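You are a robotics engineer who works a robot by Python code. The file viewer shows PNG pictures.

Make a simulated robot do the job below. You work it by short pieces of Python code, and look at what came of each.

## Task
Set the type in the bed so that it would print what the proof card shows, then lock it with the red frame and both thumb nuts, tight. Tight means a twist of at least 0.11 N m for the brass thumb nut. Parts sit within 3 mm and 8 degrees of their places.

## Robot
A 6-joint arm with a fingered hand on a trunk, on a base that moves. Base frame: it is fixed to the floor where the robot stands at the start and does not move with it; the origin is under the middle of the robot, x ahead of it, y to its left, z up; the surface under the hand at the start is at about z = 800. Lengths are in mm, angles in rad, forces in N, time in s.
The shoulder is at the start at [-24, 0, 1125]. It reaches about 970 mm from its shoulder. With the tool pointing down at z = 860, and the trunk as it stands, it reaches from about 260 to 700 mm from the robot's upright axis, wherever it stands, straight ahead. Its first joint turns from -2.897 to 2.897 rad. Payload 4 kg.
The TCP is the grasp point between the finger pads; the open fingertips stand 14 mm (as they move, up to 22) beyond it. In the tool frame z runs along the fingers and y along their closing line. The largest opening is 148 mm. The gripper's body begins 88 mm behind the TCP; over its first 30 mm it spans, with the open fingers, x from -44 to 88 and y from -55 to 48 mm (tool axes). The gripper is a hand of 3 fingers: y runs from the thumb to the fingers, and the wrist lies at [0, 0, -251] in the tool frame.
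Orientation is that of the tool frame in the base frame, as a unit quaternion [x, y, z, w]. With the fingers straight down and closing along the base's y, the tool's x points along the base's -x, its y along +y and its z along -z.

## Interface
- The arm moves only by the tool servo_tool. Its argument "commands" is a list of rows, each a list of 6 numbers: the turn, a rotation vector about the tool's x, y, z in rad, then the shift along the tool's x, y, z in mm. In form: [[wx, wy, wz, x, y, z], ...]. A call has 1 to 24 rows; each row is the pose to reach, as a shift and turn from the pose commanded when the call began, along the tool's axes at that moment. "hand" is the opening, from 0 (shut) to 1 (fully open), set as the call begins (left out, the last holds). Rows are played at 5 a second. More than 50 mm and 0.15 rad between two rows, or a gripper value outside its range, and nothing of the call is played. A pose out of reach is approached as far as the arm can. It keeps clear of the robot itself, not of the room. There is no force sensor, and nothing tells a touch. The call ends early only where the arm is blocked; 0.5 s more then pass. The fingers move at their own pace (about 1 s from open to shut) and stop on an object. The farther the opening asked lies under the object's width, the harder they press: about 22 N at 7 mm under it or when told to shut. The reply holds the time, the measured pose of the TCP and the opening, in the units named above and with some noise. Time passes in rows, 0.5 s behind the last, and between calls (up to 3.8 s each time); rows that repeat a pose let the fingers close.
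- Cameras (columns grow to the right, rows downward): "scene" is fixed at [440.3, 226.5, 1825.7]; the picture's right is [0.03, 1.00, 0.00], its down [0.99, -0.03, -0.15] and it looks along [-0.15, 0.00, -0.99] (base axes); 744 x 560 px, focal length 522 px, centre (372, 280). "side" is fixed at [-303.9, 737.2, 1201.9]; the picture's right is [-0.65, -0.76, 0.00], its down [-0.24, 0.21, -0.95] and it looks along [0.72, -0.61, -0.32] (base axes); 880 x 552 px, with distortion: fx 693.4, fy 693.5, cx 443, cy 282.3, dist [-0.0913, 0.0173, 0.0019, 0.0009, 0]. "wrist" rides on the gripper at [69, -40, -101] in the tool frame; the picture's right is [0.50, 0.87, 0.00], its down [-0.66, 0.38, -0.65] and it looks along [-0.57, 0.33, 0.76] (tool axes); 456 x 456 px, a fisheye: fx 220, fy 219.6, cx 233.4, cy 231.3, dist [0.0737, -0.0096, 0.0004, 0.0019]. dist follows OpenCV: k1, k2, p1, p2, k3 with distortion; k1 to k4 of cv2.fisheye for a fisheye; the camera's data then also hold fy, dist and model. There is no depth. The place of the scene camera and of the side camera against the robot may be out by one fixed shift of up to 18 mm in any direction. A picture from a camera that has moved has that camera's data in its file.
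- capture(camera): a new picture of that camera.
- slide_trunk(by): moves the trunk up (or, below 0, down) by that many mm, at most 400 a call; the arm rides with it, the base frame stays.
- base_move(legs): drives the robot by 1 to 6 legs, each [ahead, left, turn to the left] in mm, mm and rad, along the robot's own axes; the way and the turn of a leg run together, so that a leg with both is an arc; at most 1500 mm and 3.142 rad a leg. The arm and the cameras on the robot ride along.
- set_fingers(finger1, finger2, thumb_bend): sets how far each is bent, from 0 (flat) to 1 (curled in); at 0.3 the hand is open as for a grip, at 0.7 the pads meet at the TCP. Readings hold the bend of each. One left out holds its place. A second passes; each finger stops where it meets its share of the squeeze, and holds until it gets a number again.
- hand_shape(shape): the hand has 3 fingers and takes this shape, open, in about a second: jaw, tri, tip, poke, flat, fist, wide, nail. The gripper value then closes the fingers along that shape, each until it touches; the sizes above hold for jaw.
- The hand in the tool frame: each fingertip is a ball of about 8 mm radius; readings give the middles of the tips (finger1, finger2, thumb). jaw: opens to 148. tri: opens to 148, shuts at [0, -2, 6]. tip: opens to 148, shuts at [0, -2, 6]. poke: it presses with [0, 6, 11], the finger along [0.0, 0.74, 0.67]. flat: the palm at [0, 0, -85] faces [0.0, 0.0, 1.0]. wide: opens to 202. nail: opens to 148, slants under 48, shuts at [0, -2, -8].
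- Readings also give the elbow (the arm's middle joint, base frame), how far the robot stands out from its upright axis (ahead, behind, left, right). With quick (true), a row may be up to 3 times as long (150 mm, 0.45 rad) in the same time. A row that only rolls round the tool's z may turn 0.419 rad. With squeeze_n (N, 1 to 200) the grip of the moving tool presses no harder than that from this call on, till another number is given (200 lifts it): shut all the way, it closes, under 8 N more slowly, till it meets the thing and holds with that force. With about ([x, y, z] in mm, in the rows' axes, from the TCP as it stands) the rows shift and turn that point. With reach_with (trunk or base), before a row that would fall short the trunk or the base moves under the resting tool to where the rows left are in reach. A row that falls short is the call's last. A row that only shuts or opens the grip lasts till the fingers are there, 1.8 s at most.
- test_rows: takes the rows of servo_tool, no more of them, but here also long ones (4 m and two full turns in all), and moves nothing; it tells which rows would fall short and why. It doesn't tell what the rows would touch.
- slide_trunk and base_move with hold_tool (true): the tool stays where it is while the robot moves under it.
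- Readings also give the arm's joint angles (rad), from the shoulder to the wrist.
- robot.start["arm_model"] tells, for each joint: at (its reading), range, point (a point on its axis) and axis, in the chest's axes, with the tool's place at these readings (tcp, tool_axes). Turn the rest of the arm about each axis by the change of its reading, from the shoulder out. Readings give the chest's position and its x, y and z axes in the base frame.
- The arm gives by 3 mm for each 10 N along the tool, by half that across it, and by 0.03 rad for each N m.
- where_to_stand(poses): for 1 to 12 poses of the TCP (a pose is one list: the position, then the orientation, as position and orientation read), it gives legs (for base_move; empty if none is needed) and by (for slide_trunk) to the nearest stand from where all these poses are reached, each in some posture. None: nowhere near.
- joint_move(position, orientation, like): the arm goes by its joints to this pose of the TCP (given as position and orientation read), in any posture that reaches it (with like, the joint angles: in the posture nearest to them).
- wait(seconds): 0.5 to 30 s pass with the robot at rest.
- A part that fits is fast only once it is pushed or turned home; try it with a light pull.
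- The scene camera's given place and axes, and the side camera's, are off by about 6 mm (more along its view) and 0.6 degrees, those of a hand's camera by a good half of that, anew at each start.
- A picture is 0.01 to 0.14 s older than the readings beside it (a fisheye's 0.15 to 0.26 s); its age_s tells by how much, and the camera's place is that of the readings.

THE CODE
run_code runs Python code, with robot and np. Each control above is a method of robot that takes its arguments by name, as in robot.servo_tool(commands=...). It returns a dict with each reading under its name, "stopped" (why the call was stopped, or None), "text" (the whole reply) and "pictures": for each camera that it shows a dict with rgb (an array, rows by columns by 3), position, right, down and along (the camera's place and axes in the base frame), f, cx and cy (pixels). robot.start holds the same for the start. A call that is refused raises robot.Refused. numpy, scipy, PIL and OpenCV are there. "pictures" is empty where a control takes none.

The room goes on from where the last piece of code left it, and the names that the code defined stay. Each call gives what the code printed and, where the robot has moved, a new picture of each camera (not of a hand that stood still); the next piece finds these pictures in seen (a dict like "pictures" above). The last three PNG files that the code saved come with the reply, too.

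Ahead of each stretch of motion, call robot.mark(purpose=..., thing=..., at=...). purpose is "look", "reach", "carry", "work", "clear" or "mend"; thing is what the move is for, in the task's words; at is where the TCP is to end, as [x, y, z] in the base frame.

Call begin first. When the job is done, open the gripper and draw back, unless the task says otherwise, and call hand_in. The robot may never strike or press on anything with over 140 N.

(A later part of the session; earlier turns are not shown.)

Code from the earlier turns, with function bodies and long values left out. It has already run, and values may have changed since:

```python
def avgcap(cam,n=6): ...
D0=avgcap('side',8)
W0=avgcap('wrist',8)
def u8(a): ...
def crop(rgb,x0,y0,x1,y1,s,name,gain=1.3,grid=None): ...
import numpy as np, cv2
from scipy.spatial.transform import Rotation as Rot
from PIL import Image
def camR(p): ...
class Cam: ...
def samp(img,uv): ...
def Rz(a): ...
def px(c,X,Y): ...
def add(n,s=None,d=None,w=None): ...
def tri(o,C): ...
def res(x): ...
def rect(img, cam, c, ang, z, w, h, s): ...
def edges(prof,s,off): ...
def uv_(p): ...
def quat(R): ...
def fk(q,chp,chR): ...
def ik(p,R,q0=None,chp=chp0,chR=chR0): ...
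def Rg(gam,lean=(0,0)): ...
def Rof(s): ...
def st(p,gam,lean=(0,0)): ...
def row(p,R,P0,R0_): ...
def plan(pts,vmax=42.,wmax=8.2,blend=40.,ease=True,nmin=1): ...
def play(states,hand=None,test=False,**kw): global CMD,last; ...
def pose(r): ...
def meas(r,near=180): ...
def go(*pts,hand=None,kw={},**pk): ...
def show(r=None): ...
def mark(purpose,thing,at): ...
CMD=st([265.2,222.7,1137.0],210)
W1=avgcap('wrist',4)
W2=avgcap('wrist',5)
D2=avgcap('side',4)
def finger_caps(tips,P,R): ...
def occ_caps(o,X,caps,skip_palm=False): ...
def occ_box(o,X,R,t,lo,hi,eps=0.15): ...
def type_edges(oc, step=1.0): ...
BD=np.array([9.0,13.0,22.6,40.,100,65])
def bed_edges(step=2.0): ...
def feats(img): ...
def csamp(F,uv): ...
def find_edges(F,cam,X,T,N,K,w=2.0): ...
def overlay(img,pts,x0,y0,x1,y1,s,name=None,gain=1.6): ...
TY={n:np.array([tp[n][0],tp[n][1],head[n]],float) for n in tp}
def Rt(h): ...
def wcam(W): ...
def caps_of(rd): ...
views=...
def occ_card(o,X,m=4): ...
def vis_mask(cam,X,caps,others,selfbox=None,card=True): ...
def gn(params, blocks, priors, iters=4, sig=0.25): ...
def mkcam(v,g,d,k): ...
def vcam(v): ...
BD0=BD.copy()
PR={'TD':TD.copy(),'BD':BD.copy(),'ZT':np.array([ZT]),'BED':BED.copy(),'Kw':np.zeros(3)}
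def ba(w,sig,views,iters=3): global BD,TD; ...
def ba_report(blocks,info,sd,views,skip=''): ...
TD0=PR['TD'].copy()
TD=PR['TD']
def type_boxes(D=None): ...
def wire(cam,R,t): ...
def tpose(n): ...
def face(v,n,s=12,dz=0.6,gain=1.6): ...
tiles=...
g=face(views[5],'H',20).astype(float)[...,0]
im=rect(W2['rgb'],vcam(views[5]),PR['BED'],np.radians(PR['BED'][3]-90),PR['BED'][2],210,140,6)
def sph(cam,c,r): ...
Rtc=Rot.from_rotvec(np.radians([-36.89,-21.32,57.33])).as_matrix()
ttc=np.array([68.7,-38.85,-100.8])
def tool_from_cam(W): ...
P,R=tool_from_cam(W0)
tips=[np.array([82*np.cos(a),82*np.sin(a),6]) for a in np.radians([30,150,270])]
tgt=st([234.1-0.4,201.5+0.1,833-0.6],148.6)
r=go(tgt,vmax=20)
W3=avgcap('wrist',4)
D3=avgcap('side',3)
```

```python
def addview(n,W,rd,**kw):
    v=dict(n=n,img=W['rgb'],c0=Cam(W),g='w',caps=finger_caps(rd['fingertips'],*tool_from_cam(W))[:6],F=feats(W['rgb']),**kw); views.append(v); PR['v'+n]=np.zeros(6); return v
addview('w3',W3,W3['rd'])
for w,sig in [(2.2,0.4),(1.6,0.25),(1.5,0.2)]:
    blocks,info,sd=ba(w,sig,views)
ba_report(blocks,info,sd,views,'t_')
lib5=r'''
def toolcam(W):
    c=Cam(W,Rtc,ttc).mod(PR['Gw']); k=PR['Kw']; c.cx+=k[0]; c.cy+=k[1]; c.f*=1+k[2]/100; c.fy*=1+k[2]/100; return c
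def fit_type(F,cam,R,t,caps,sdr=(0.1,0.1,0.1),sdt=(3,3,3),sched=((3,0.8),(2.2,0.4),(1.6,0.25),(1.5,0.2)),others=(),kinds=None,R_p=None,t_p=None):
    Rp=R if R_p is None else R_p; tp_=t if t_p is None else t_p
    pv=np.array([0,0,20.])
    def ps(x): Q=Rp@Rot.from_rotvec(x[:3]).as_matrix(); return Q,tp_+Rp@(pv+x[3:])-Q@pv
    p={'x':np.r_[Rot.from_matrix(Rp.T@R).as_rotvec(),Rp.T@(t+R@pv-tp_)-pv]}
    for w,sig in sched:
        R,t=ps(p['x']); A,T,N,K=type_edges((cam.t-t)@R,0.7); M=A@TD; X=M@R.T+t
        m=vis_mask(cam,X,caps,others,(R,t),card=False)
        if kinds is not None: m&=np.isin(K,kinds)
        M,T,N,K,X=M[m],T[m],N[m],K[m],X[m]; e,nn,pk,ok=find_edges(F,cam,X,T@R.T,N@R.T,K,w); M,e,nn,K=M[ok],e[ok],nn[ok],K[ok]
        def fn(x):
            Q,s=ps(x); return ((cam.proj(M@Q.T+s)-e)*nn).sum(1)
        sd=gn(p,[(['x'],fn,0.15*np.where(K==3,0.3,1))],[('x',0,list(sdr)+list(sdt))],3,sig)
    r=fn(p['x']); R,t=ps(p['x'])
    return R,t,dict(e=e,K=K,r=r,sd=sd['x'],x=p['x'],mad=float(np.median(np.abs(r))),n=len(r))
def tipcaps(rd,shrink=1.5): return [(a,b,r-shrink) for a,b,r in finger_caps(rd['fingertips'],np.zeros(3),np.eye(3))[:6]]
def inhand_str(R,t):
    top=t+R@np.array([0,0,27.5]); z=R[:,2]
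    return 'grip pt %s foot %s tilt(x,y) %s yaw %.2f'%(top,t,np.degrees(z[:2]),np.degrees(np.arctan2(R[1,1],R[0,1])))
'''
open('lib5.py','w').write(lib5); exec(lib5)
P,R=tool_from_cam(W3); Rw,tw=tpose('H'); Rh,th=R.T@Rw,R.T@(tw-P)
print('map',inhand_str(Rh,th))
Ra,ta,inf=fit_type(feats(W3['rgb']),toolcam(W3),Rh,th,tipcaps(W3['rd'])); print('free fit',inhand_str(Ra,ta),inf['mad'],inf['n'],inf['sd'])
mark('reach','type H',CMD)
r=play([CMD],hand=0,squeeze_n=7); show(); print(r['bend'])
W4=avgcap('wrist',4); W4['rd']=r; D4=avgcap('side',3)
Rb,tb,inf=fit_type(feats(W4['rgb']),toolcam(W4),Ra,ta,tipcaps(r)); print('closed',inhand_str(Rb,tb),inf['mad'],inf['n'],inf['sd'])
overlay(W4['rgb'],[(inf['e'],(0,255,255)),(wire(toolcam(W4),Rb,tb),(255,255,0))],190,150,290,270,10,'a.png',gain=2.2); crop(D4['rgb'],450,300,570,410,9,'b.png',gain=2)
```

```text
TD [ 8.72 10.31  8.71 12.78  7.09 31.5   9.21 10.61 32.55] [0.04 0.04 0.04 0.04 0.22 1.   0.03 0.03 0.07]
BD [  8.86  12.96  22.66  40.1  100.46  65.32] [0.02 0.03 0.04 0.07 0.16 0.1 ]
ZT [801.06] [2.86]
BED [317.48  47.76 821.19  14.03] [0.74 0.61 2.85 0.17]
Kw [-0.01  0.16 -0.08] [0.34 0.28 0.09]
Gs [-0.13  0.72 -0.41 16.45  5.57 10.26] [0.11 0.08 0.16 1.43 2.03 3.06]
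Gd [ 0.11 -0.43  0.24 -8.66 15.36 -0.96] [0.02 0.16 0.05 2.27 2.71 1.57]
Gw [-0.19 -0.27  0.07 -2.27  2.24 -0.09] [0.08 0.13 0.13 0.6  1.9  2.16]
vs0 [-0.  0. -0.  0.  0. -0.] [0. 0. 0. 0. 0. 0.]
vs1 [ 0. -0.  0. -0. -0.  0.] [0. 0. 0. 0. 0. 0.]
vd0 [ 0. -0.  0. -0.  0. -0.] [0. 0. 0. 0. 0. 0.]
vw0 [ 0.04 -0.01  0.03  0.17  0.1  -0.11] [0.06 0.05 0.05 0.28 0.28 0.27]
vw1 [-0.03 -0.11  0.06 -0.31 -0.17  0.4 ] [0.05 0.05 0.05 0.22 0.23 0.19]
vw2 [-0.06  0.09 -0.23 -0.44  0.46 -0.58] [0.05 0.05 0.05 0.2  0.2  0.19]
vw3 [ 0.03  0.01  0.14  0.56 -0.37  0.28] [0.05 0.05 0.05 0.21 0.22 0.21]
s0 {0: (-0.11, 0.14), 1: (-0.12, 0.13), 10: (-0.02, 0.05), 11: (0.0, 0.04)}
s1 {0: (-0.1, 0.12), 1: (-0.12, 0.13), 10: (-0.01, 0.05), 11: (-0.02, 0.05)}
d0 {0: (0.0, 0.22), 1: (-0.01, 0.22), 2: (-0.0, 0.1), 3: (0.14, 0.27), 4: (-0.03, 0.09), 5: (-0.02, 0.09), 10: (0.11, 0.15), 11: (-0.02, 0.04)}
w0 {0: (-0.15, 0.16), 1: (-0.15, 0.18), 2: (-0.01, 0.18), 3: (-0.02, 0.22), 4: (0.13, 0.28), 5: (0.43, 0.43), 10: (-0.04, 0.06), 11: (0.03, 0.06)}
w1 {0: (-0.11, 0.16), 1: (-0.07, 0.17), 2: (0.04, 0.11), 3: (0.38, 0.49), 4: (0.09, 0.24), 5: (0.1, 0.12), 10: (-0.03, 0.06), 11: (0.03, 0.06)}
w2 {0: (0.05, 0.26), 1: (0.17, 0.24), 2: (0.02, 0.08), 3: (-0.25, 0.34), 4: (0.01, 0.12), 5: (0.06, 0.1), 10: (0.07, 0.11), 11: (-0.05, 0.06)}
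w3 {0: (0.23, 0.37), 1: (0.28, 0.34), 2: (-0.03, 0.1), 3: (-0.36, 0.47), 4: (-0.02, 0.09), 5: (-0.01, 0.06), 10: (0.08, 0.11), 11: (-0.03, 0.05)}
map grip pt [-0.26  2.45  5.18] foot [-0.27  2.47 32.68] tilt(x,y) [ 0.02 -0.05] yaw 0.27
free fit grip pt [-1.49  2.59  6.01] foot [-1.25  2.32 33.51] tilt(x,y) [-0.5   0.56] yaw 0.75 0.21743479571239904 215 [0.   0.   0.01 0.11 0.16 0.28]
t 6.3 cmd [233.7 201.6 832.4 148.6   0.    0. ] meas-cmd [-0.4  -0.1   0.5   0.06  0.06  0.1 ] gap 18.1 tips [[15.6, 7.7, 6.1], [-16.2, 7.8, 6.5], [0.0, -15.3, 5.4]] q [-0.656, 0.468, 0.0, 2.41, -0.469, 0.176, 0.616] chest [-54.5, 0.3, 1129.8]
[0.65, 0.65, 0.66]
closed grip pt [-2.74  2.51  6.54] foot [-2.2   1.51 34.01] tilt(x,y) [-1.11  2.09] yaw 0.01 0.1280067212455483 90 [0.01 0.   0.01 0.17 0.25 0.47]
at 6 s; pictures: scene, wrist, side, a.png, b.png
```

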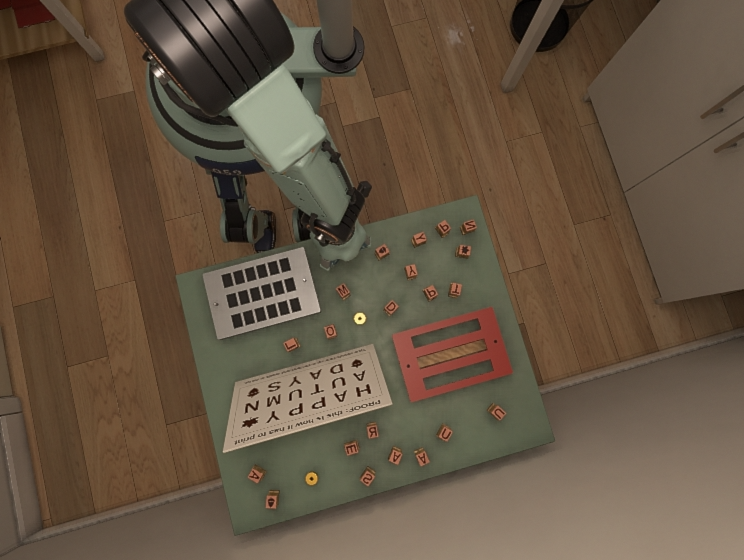

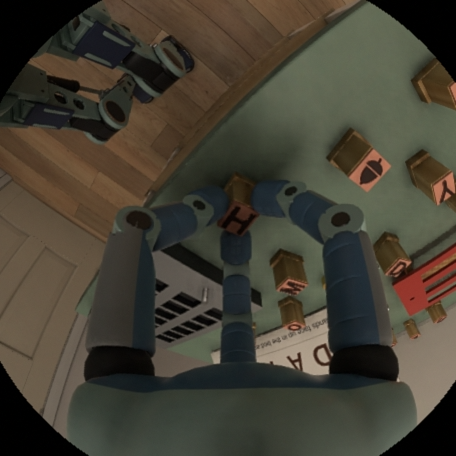

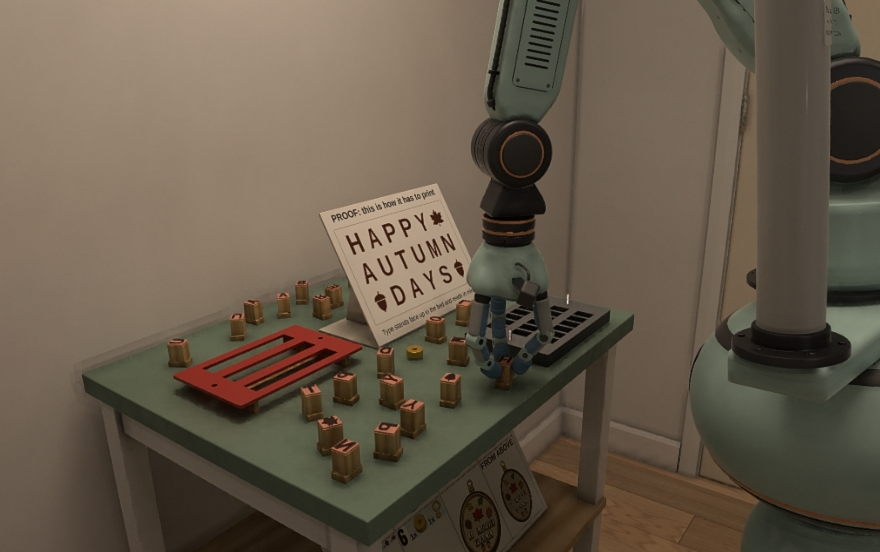

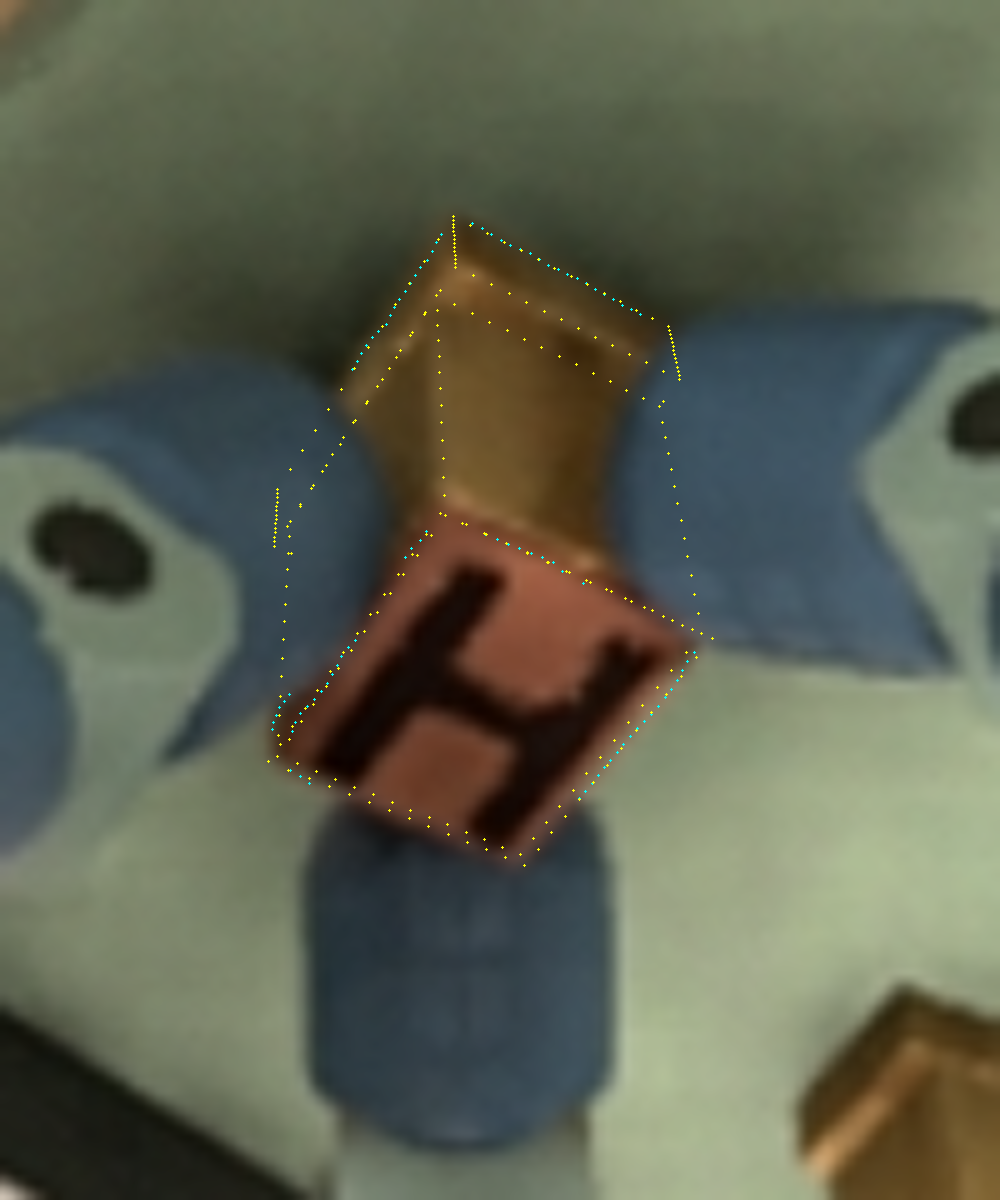

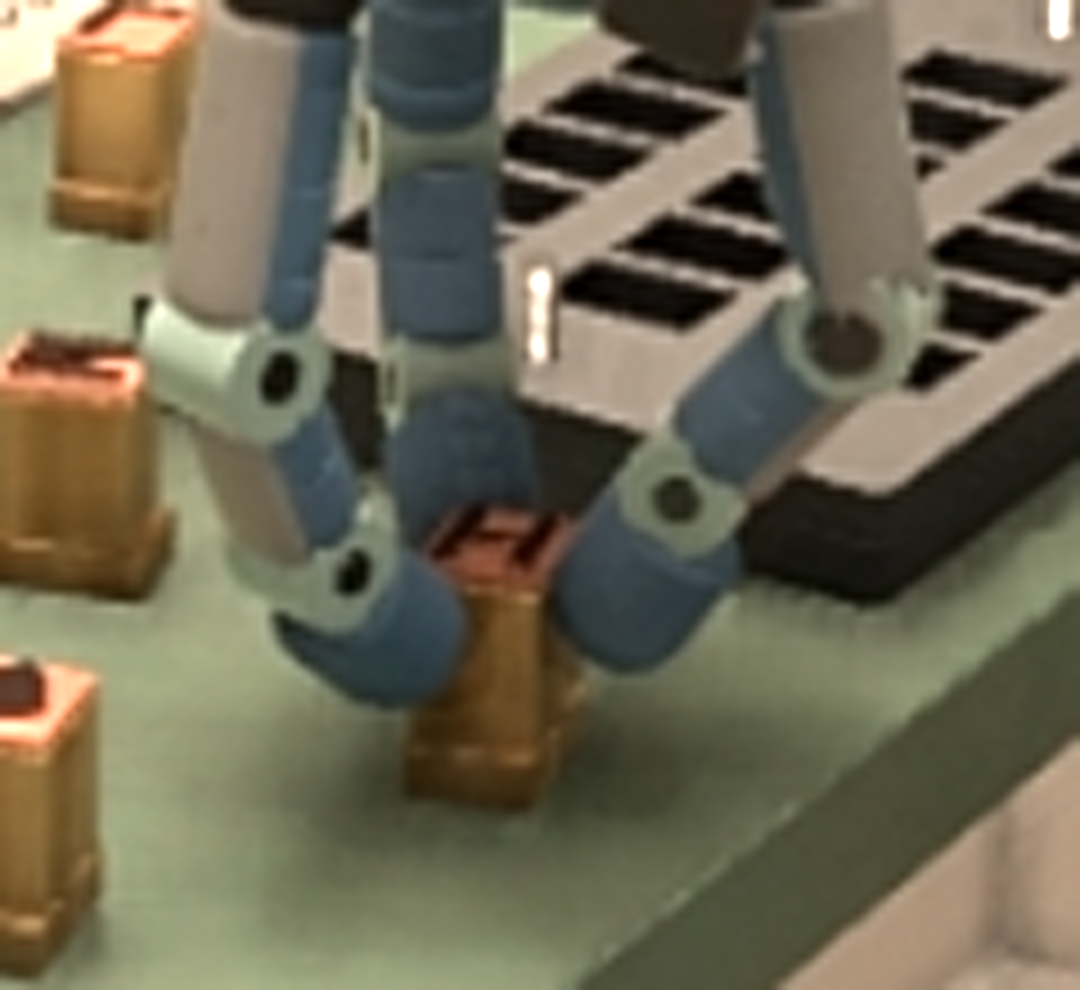

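```python
def pocket(i,j):  # row i (0 far), column j (0 = right end as seen from the robot)
    return PR['BED'][:3]+Rt(PR['BED'][3])@np.array([(2.5-j)*BD[2],(1-i)*BD[3],0])
print(pocket(0,0))
gam=PR['BED'][3]+30
foot_t=np.array([-0.8,2.2,33.0])
tgt=st(pocket(0,0)+[0,0,5]-Rg(gam)@foot_t,gam); tgt[2]-=0.8
mark('carry','type H',tgt-[0,0,11,0,0,0])
a=CMD.copy(); a[2]=886; b=tgt.copy(); b[2]=886; a[3]-=8; b[3]+=8
r=go(a,b,tgt,blend=25); show(); print(r['bend'])
W5=avgcap('wrist',5); W5['rd']=r; D5=avgcap('side',5)
crop(W5['rgb'],170,120,310,280,8,'a.png',gain=2); crop(D5['rgb'],480,250,590,340,11,'b.png',gain=2)
```

```text
[370.12   2.51 821.19]
t 9.9 cmd [370.36   4.84 858.39  44.03   0.     0.  ] meas-cmd [-0.96 -0.14  1.41  0.11 -0.1  -0.13] gap 17.6 tips [[16.0, 9.1, 5.9], [-16.4, 9.5, 5.5], [-0.1, -14.0, 4.7]] q [-0.014, 0.442, 0.0, 2.203, -0.007, 0.363, 1.346] chest [-54.5, 0.4, 1129.8]
[0.65, 0.65, 0.66]
at 10 s; pictures: scene, wrist, side, a.png, b.png
```

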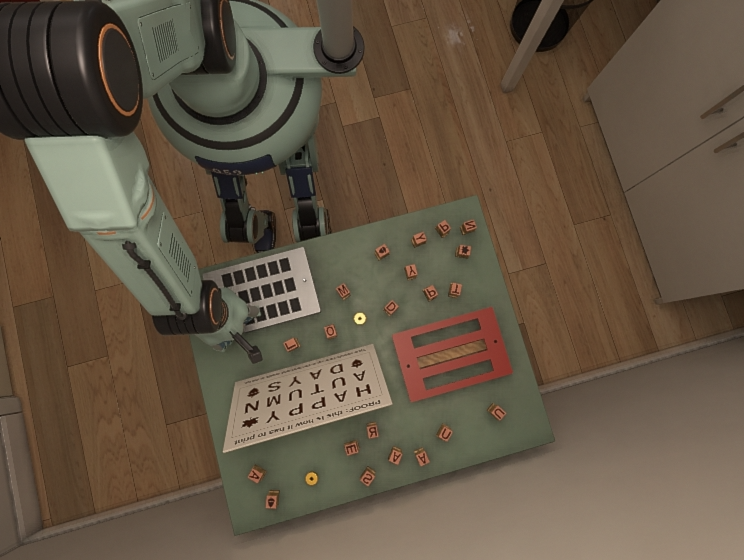

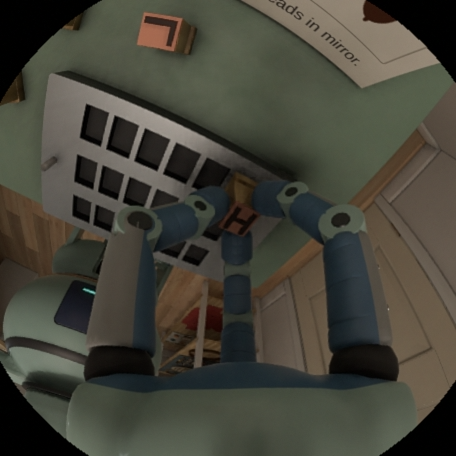

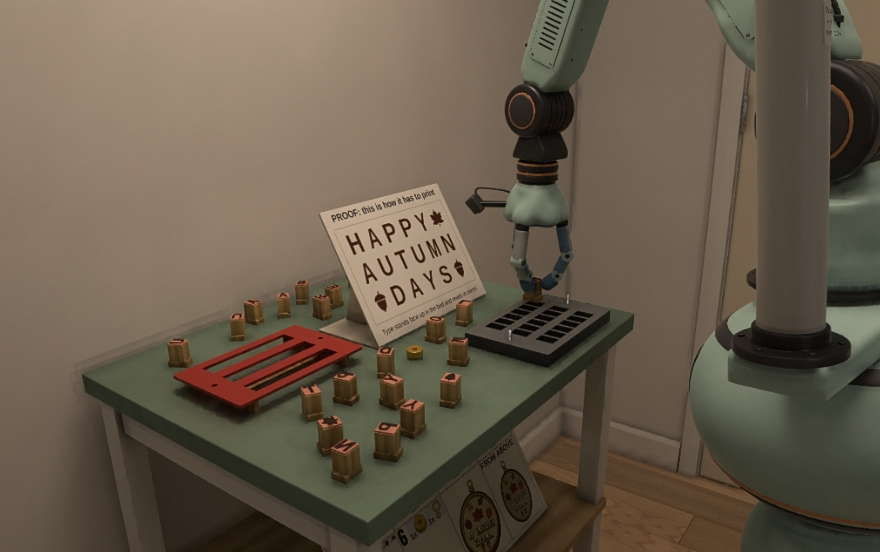

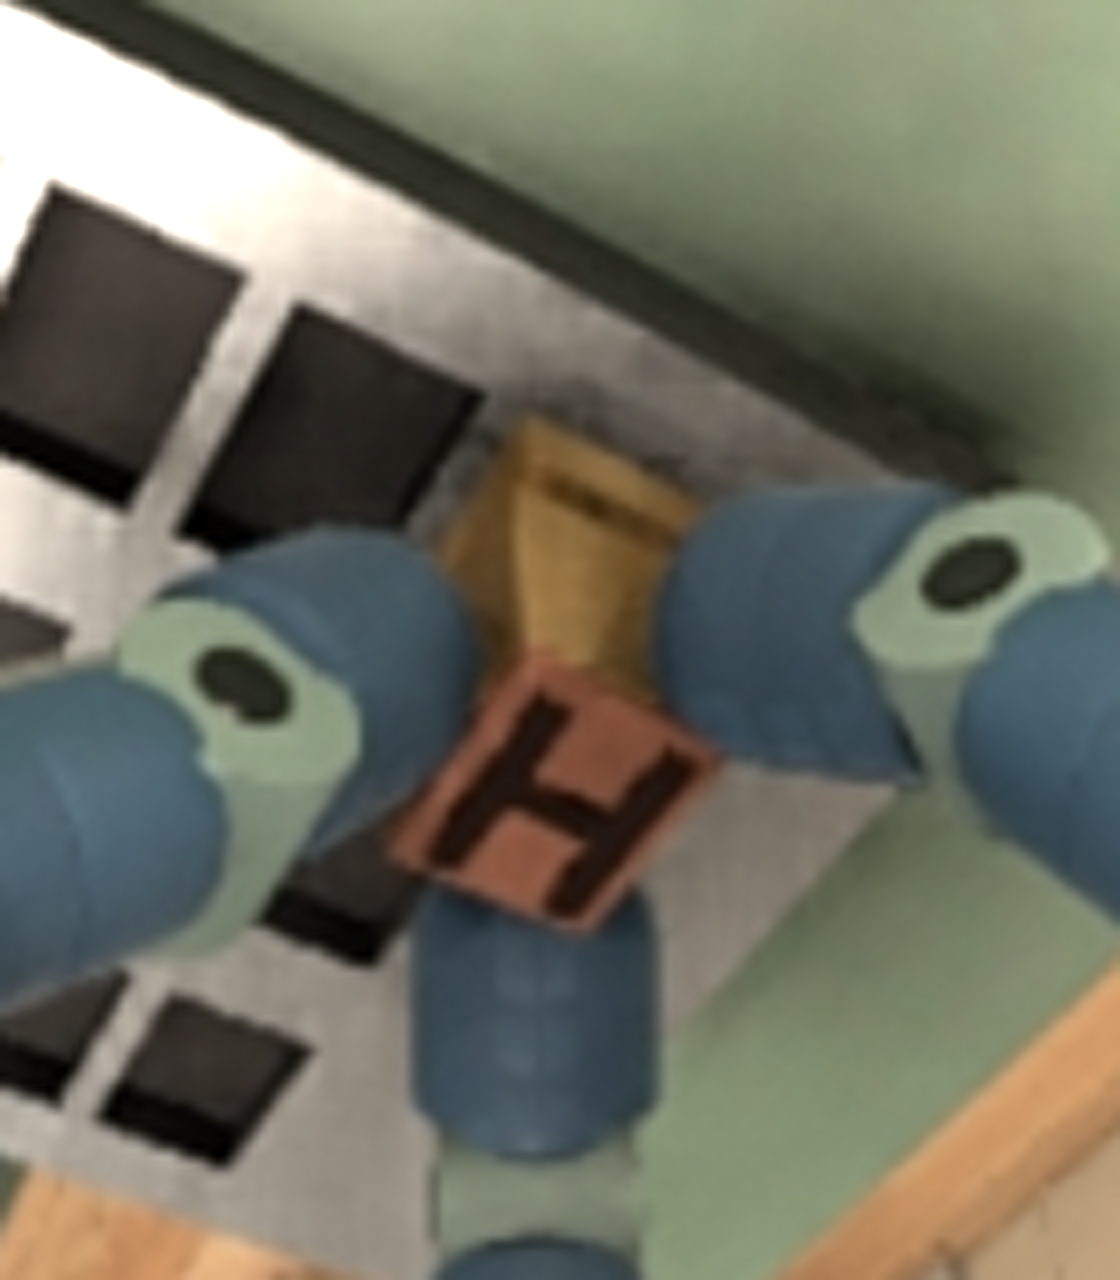

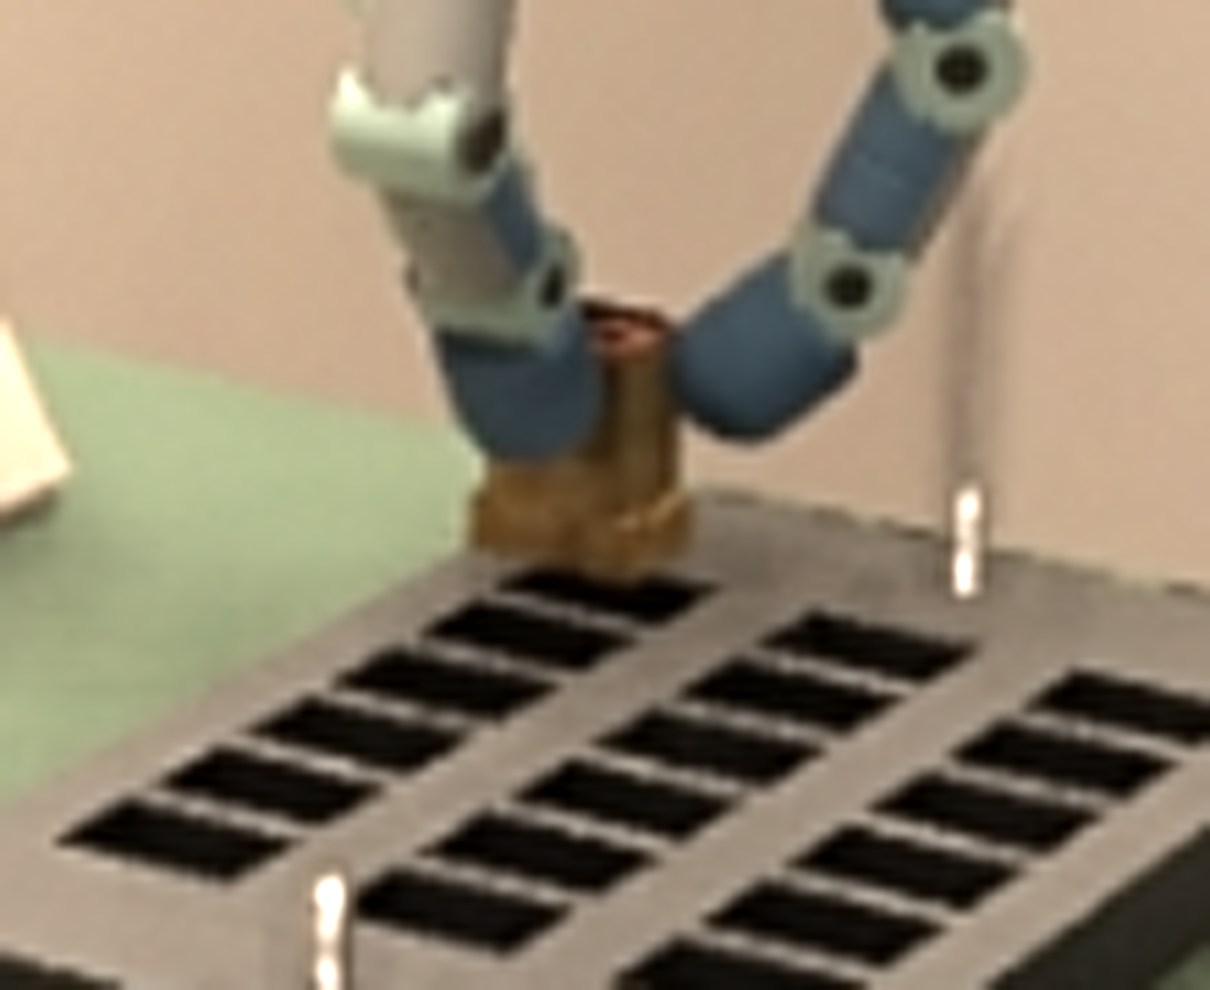

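```python
PR['EB']=np.zeros(8); KI={0:0,1:1,2:2,3:3,4:4,5:4,10:5,11:6}
def kidx(K): return np.array([KI[k] for k in K],int)
def heldpose(W,Rh=None,th=None):
    P,R=tool_from_cam(W); return R@Rb,P+R@tb
def ba(w,sig,views,iters=3):
    global TD,BD
    TD=PR['TD'];BD=PR['BD']; blocks=[]; info=[]
    for v in views:
        cam=vcam(v); present=v.get('present',list(TY)); poses={n:(Rt(PR['t_'+n][2]),np.r_[PR['t_'+n][:2],PR['ZT']]) for n in present}
        seated=v.get('seated',[]); eb='EB'+v['g']
        for n,(R,t) in poses.items():
            dist=np.linalg.norm(cam.t-t); mmpp=dist/cam.f
            if mmpp>2.3: continue
            A,T,N,K=type_edges((cam.t-t)@R,step=max(1,mmpp*1.3)); X=(A@TD)@R.T+t
            if ((X-cam.t)@cam.R[:,2]).min()<10: continue
            m=vis_mask(cam,X,v['caps'],[q for k,q in poses.items() if k!=n and np.linalg.norm(q[1]-t)<130]+seated,(R,t))&(K!=3)
            if v['g']=='s': m&=K<=1
            if m.sum()<8: continue
            A,T,N,K,X=A[m],T[m],N[m],K[m],X[m]; e,nn,pk,ok=find_edges(v['F'],cam,X,T@R.T,N@R.T,K,w)
            if ok.sum()<8: continue
            def fn(g,d,k,p,z,D,b,A=A[ok],e=e[ok],nn=nn[ok],v=v,ki=kidx(K[ok])): return ((mkcam(v,g,d,k).proj((A@D)@Rt(p[2]).T+np.r_[p[:2],z])-e)*nn).sum(1)+b[ki]
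            blocks.append((['G'+v['g'],'v'+v['n'],'Kw','t_'+n,'ZT','TD',eb],fn,0.15)); info.append((v['n'],n,K[ok],e[ok]))
        A,T,N,K,ID=bed_edges(); R=Rt(PR['BED'][3]); X=(A@BD)@R.T+PR['BED'][:3]
        m=vis_mask(cam,X,v['caps'],[q for q in poses.values() if np.linalg.norm(q[1]-PR['BED'][:3])<220]+seated)&((X-cam.t)@cam.R[:,2]>10)&(np.linalg.norm(X-cam.t,axis=1)/cam.f<2.3)
        if m.sum()>20:
            A,T,N,K,X=A[m],T[m],N[m],K[m],X[m]; e,nn,pk,ok=find_edges(v['F'],cam,X,T@R.T,N@R.T,K,w)
            if ok.sum()>10:
                def fn(g,d,k,p,D,b,A=A[ok],e=e[ok],nn=nn[ok],v=v,ki=kidx(K[ok])): return ((mkcam(v,g,d,k).proj((A@D)@Rt(p[3]).T+p[:3])-e)*nn).sum(1)+b[ki]
                blocks.append((['G'+v['g'],'v'+v['n'],'Kw','BED','BD',eb],fn,0.25)); info.append((v['n'],'bed',K[ok],e[ok]))
    pri=[('TD',TD0,1.),('BD',BD0,1.),('Kw',0,[0.5,0.5,0.3]),('Gs',0,[.01]*3+[12]*3),('Gd',0,[.01]*3+[12]*3),('Gw',0,[.006]*3+[3]*3),('ZT',800.5,1.5)]+[('EB'+g,0,0.5) for g in 'sdw']
    pri+=[('v'+v['n'],0,v.get('sd',[.0015]*3+[.3]*3) if v['g']=='w' else [1e-6]*6) for v in views]+[('t_'+n,PR['t_'+n],[5,5,10]) for n in TY]
    sd=gn(PR,blocks,pri,iters,sig); TD=PR['TD'];BD=PR['BD']
    return blocks,info,sd
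del PR['EB']
for g in 'sdw': PR['EB'+g]=np.zeros(8)
left=[n for n in TY if n!='H']
v5=addview('w5',W5,W5['rd'],present=left,seated=[heldpose(W5)])
def fit_cam_bed(v,sched=((6,2),(4,1),(2.2,0.4),(1.5,0.2)),sd=[.003]*3+[3]*3):
    p={'d':PR.get('v'+v['n'],np.zeros(6)).copy()}; R=Rt(PR['BED'][3]); A0,T0,N0,K0,ID=bed_edges(); X0=(A0@BD)@R.T+PR['BED'][:3]
    for w,sig in sched:
        cam=mkcam(v,PR['G'+v['g']],p['d'],PR['Kw'])
        m=vis_mask(cam,X0,v['caps'],v.get('seated',[]))&((X0-cam.t)@cam.R[:,2]>10)
        X,K=X0[m],K0[m]; e,nn,pk,ok=find_edges(v['F'],cam,X,T0[m]@R.T,N0[m]@R.T,K,w); X,K,e,nn=X[ok],K[ok],e[ok],nn[ok]; b=PR['EB'+v['g']][kidx(K)]
        fn=lambda d:((mkcam(v,PR['G'+v['g']],d,PR['Kw']).proj(X)-e)*nn).sum(1)+b
        s=gn(p,[(['d'],fn,0.25)],[('d',0,sd)],3,sig)
    r=fn(p['d']); return p['d'],dict(e=e,mad=float(np.median(np.abs(r))),n=len(r),sd=s['d'])
d,inf=fit_cam_bed(v5); print(d*([57.3]*3+[1]*3),inf['mad'],inf['n']); PR['vw5']=d
for w,sig in [(2.2,0.4),(1.6,0.25),(1.5,0.2)]:
    blocks,info,sd=ba(w,sig,views)
ba_report(blocks,info,sd,views,'t_')
overlay(W5['rgb'],[(i[3],(0,255,255)) for i in info if i[0]=='w5'],0,0,330,300,4.5,'a.png');
```

```text
[-0.09 -0.24 -0.18  2.62 -1.75 -1.92] 0.1817754467323044 514
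TD [ 8.94 10.44  8.92 12.91  6.95 31.5   8.64 10.09 32.67] [0.05 0.05 0.05 0.05 1.   1.   0.04 0.04 0.11]
BD [  9.33  13.37  22.67  40.11 100.51  65.37] [0.04 0.04 0.03 0.06 0.17 0.12]
ZT [800.57] [1.33]
BED [315.54  48.36 820.83  13.7 ] [0.24 0.26 1.33 0.12]
Kw [-0.11  0.08 -0.17] [0.32 0.27 0.08]
Gs [-0.28  0.85 -0.12 14.82  2.11  9.86] [0.12 0.09 0.11 1.57 2.14 1.9 ]
Gd [  0.1   -0.14   0.35 -12.79  15.76  -2.38] [0.02 0.11 0.04 1.74 1.29 1.37]
Gw [-0.24 -0.51  0.29 -1.3   0.95 -0.5 ] [0.07 0.11 0.09 0.37 0.9  1.06]
vs0 [-0.  0. -0.  0.  0. -0.] [0. 0. 0. 0. 0. 0.]
vs1 [ 0. -0.  0. -0. -0.  0.] [0. 0. 0. 0. 0. 0.]
vd0 [ 0. -0.  0. -0.  0. -0.] [0. 0. 0. 0. 0. 0.]
vw0 [-0.02  0.06  0.1   0.27  0.14  0.11] [0.06 0.05 0.05 0.27 0.28 0.24]
vw1 [-0.02 -0.06  0.11 -0.15 -0.17  0.58] [0.05 0.05 0.04 0.21 0.23 0.18]
vw2 [ 0.    0.11 -0.2  -0.6   0.34 -0.62] [0.05 0.05 0.04 0.19 0.19 0.17]
vw3 [ 0.1   0.04  0.16  0.29 -0.47  0.24] [0.05 0.05 0.04 0.19 0.2  0.18]
EBs [ 0.32  0.53  0.    0.    0.   -0.21 -0.    0.  ] [0.05 0.05 0.5  0.5  0.5  0.02 0.04 0.5 ]
EBd [ 0.3   0.34 -0.17  0.   -0.15 -0.26  0.01  0.  ] [0.07 0.07 0.08 0.5  0.05 0.02 0.05 0.5 ]
EBw [ 0.4   0.44 -0.21  0.   -0.26 -0.25 -0.06  0.  ] [0.05 0.06 0.06 0.5  0.05 0.03 0.06 0.5 ]
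vw5 [-0.07 -0.18 -0.15  0.18  0.17 -0.31] [0.05 0.05 0.05 0.29 0.25 0.24]
s0 {0: (-0.01, 0.09), 1: (0.01, 0.1), 10: (-0.01, 0.04), 11: (0.01, 0.04)}
s1 {0: (0.0, 0.09), 1: (0.01, 0.09), 10: (0.0, 0.05), 11: (-0.01, 0.05)}
d0 {0: (0.0, 0.2), 1: (-0.0, 0.21), 2: (-0.01, 0.1), 4: (0.0, 0.08), 5: (-0.02, 0.08), 10: (0.01, 0.1), 11: (-0.0, 0.03)}
w0 {0: (0.01, 0.15), 1: (-0.06, 0.12), 2: (-0.07, 0.2), 4: (-0.01, 0.27), 5: (0.32, 0.32), 10: (-0.06, 0.08), 11: (-0.0, 0.06)}
w1 {0: (-0.1, 0.16), 1: (-0.02, 0.15), 2: (-0.01, 0.11), 4: (0.0, 0.22), 5: (0.02, 0.1), 10: (-0.01, 0.05), 11: (0.0, 0.05)}
w2 {0: (-0.04, 0.19), 1: (0.04, 0.12), 2: (0.02, 0.09), 4: (-0.0, 0.08), 5: (-0.03, 0.07), 10: (0.05, 0.1), 11: (-0.1, 0.12)}
w3 {0: (0.13, 0.17), 1: (0.08, 0.16), 2: (-0.0, 0.07), 4: (-0.02, 0.08), 5: (-0.02, 0.05), 10: (0.08, 0.12), 11: (-0.07, 0.08)}
w5 {0: (0.03, 0.09), 1: (-0.18, 0.18), 2: (-0.07, 0.14), 4: (-0.05, 0.06), 5: (-0.2, 0.2), 10: (0.02, 0.07), 11: (0.03, 0.08)}
at 10 s; pictures: a.png
```

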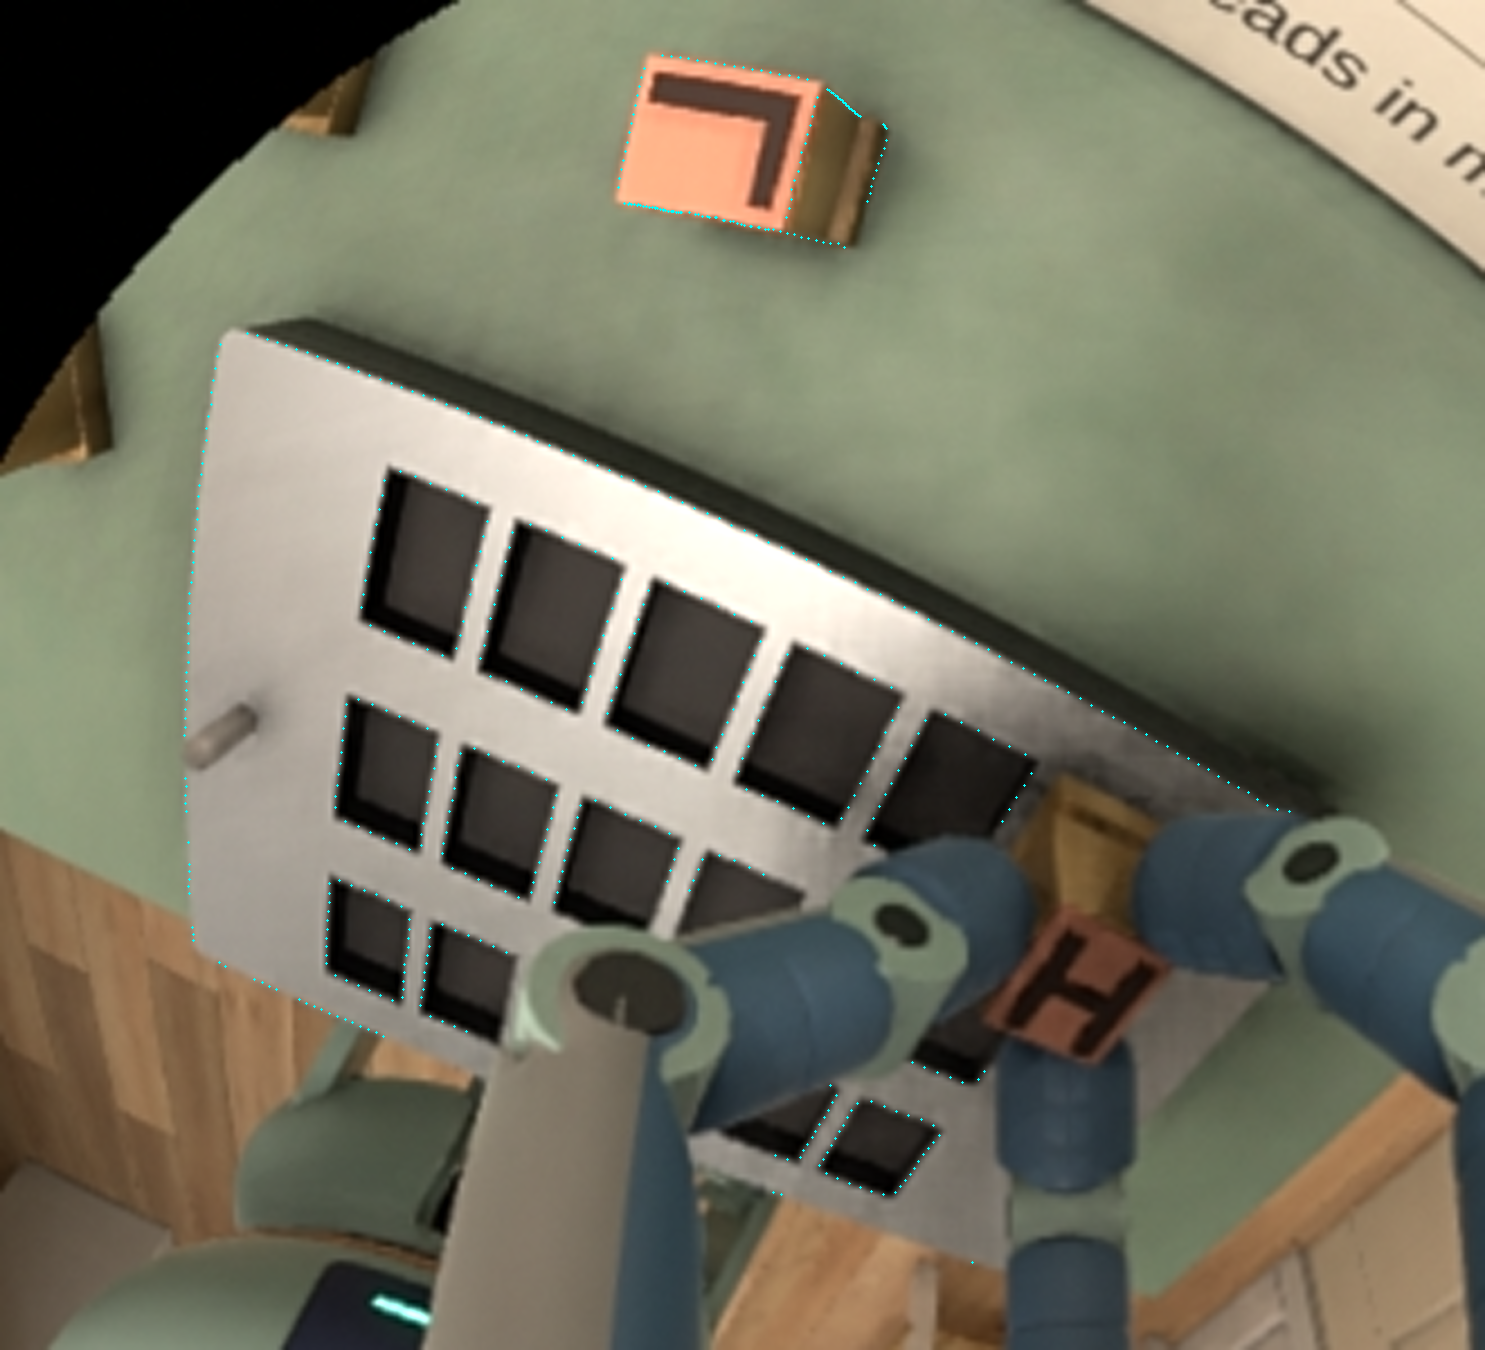

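```python
lib6=r'''
def fit_multi(vs,R,t,sdr=(0.1,0.1,0.1),sdt=(3,3,3),sched=((3,0.8),(2.2,0.4),(1.6,0.25),(1.5,0.2)),R_p=None,t_p=None,avoid=None):
    # vs: list of dict(F,cam,caps,g,others)
    Rp=R if R_p is None else R_p; tp_=t if t_p is None else t_p
    def ps(x): return Rp@Rot.from_rotvec(x[:3]).as_matrix(),tp_+Rp@x[3:]
    p={'x':np.r_[Rot.from_matrix(Rp.T@R).as_rotvec(),Rp.T@(t-tp_)]}
    for w,sig in sched:
        R,t=ps(p['x']); bl=[]; out=[]
        for v in vs:
            cam=v['cam']; mmpp=np.linalg.norm(cam.t-t)/cam.f
            A,T,N,K=type_edges((cam.t-t)@R,max(0.7,mmpp*0.8)); M=A@TD; X=M@R.T+t
            m=vis_mask(cam,X,v['caps'],v.get('others',()),(R,t),card=False)&(K!=3)
            if 'kinds' in v: m&=np.isin(K,v['kinds'])
            if 'zmin' in v: m&=X[:,2]>v['zmin']
            if m.sum()<3: out.append(dict(e=np.zeros((0,2)),K=K[:0],fn=None)); continue
            M,T,N,K,X=M[m],T[m],N[m],K[m],X[m]; e,nn,pk,ok=find_edges(v['F'],cam,X,T@R.T,N@R.T,K,w*v.get('ws',1)); M,e,nn,K=M[ok],e[ok],nn[ok],K[ok]; b=PR['EB'+v['g']][kidx(K)]
            def fn(x,M=M,e=e,nn=nn,b=b,cam=cam):
                Q,s=ps(x); return ((cam.proj(M@Q.T+s)-e)*nn).sum(1)+b
            bl.append((['x'],fn,0.15*np.where(K<=1,0.5,1))); out.append(dict(e=e,K=K,fn=fn))
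        sd=gn(p,bl,[('x',0,list(sdr)+list(sdt))],3,sig)
    for o in out:
        if o['fn'] is not None:
            r=o['fn'](p['x']); o['rep']={int(k):(int((o['K']==k).sum()),round(float(np.median(r[o['K']==k])),2),round(float(np.median(np.abs(r[o['K']==k]))),2)) for k in np.unique(o['K'])}
        else: o['rep']={}
    R,t=ps(p['x']); return R,t,out,sd['x']
def rel(R,t,i,j):
    B=Rt(PR['BED'][3]); return B.T@(t-pocket(i,j)),np.degrees(Rot.from_matrix(B.T@R).as_rotvec())
def thin(caps,s): return [(a,b,r-s) for a,b,r in caps]
'''
open('lib6.py','w').write(lib6); exec(lib6)
def tool_of_cam(cam):
    c=toolcam(W0); R=cam.R@c.R.T; return cam.t-R@c.t,R
cw=vcam(v5); P5,R5=tool_of_cam(cw); print(P5,tool_from_cam(W5)[0])
tc=toolcam(W4)
for Wx,rd in [(W3,W3['rd']),(W4,W4['rd']),(W5,W5['rd'])]:
    Rb,tb,o,s=fit_multi([dict(F=feats(Wx['rgb']),cam=tc,caps=tipcaps(rd,2.5),g='w')],Ra,ta); print(inhand_str(Rb,tb),o[0]['rep'],s[3:])
P,R=tool_of_cam(vcam(views[6])); Rw,tw=tpose('H'); print('map',inhand_str(R.T@Rw,R.T@(tw-P)))
caps=thin(finger_caps(W5['rd']['fingertips'],P5,R5)[:6],2.5)
cd=vcam(views[2])
vs=[dict(F=v5['F'],cam=cw,caps=caps,g='w'),dict(F=feats(D5['rgb']),cam=cd,caps=thin(caps,-1.5),g='d',kinds=[2,4,5])]
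Rw,tw,o,s=fit_multi(vs,R5@Rb,P5+R5@tb); print(rel(Rw,tw,0,0),[x['rep'] for x in o],s[3:],inhand_str(R5.T@Rw,R5.T@(tw-P5)))
overlay(W5['rgb'],[(wire(cw,Rw,tw),(255,255,0)),(o[0]['e'],(0,255,255))],200,160,280,250,12,'a.png',gain=2.2)
overlay(D5['rgb'],[(wire(cd,Rw,tw),(255,255,0)),(o[1]['e'],(0,255,255))],510,270,560,315,22,'b.png',gain=2.2);
```

```text
[370.09   7.09 859.03] [370.29   6.96 858.59]
grip pt [0.29 2.16 5.65] foot [ 0.19  2.08 33.15] tilt(x,y) [0.2  0.17] yaw 0.87 {0: (41, 0.05, 0.18), 1: (44, 0.03, 0.1), 2: (52, 0.01, 0.13), 4: (60, -0.05, 0.18), 5: (10, 0.15, 0.15)} [0.12 0.17 0.35]
grip pt [-0.09  1.46  4.57] foot [-0.07  0.93 32.07] tilt(x,y) [-0.05  1.1 ] yaw 0.35 {0: (31, -0.04, 0.14), 1: (40, -0.02, 0.09), 2: (43, -0.03, 0.08), 4: (6, 0.3, 0.3)} [0.15 0.21 0.45]
grip pt [0.31 2.02 4.07] foot [ 0.31  1.11 31.55] tilt(x,y) [0.01 1.9 ] yaw 0.20 {0: (32, -0.01, 0.11), 1: (44, -0.04, 0.08), 2: (43, -0.02, 0.09), 4: (5, 0.68, 0.68), 5: (2, 0.54, 0.54)} [0.15 0.2  0.45]
map grip pt [0.64 1.91 5.05] foot [ 0.56  1.89 32.55] tilt(x,y) [0.18 0.03] yaw 0.35
(array([-2.34,  3.11,  5.8 ]), array([0.3 , 2.08, 0.29])) [{0: (32, -0.1, 0.1), 1: (41, -0.23, 0.23), 2: (43, 0.02, 0.1), 4: (6, 0.59, 0.59), 5: (2, 0.43, 0.43)}, {2: (28, -0.27, 0.3), 4: (11, 0.26, 0.49), 5: (6, 0.01, 0.25)}] [0.11 0.12 0.18] grip pt [-0.15  2.33  4.92] foot [ 0.05  1.3  32.4 ] tilt(x,y) [-0.43  2.14] yaw -0.02
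at 10 s; pictures: a.png, b.png
```

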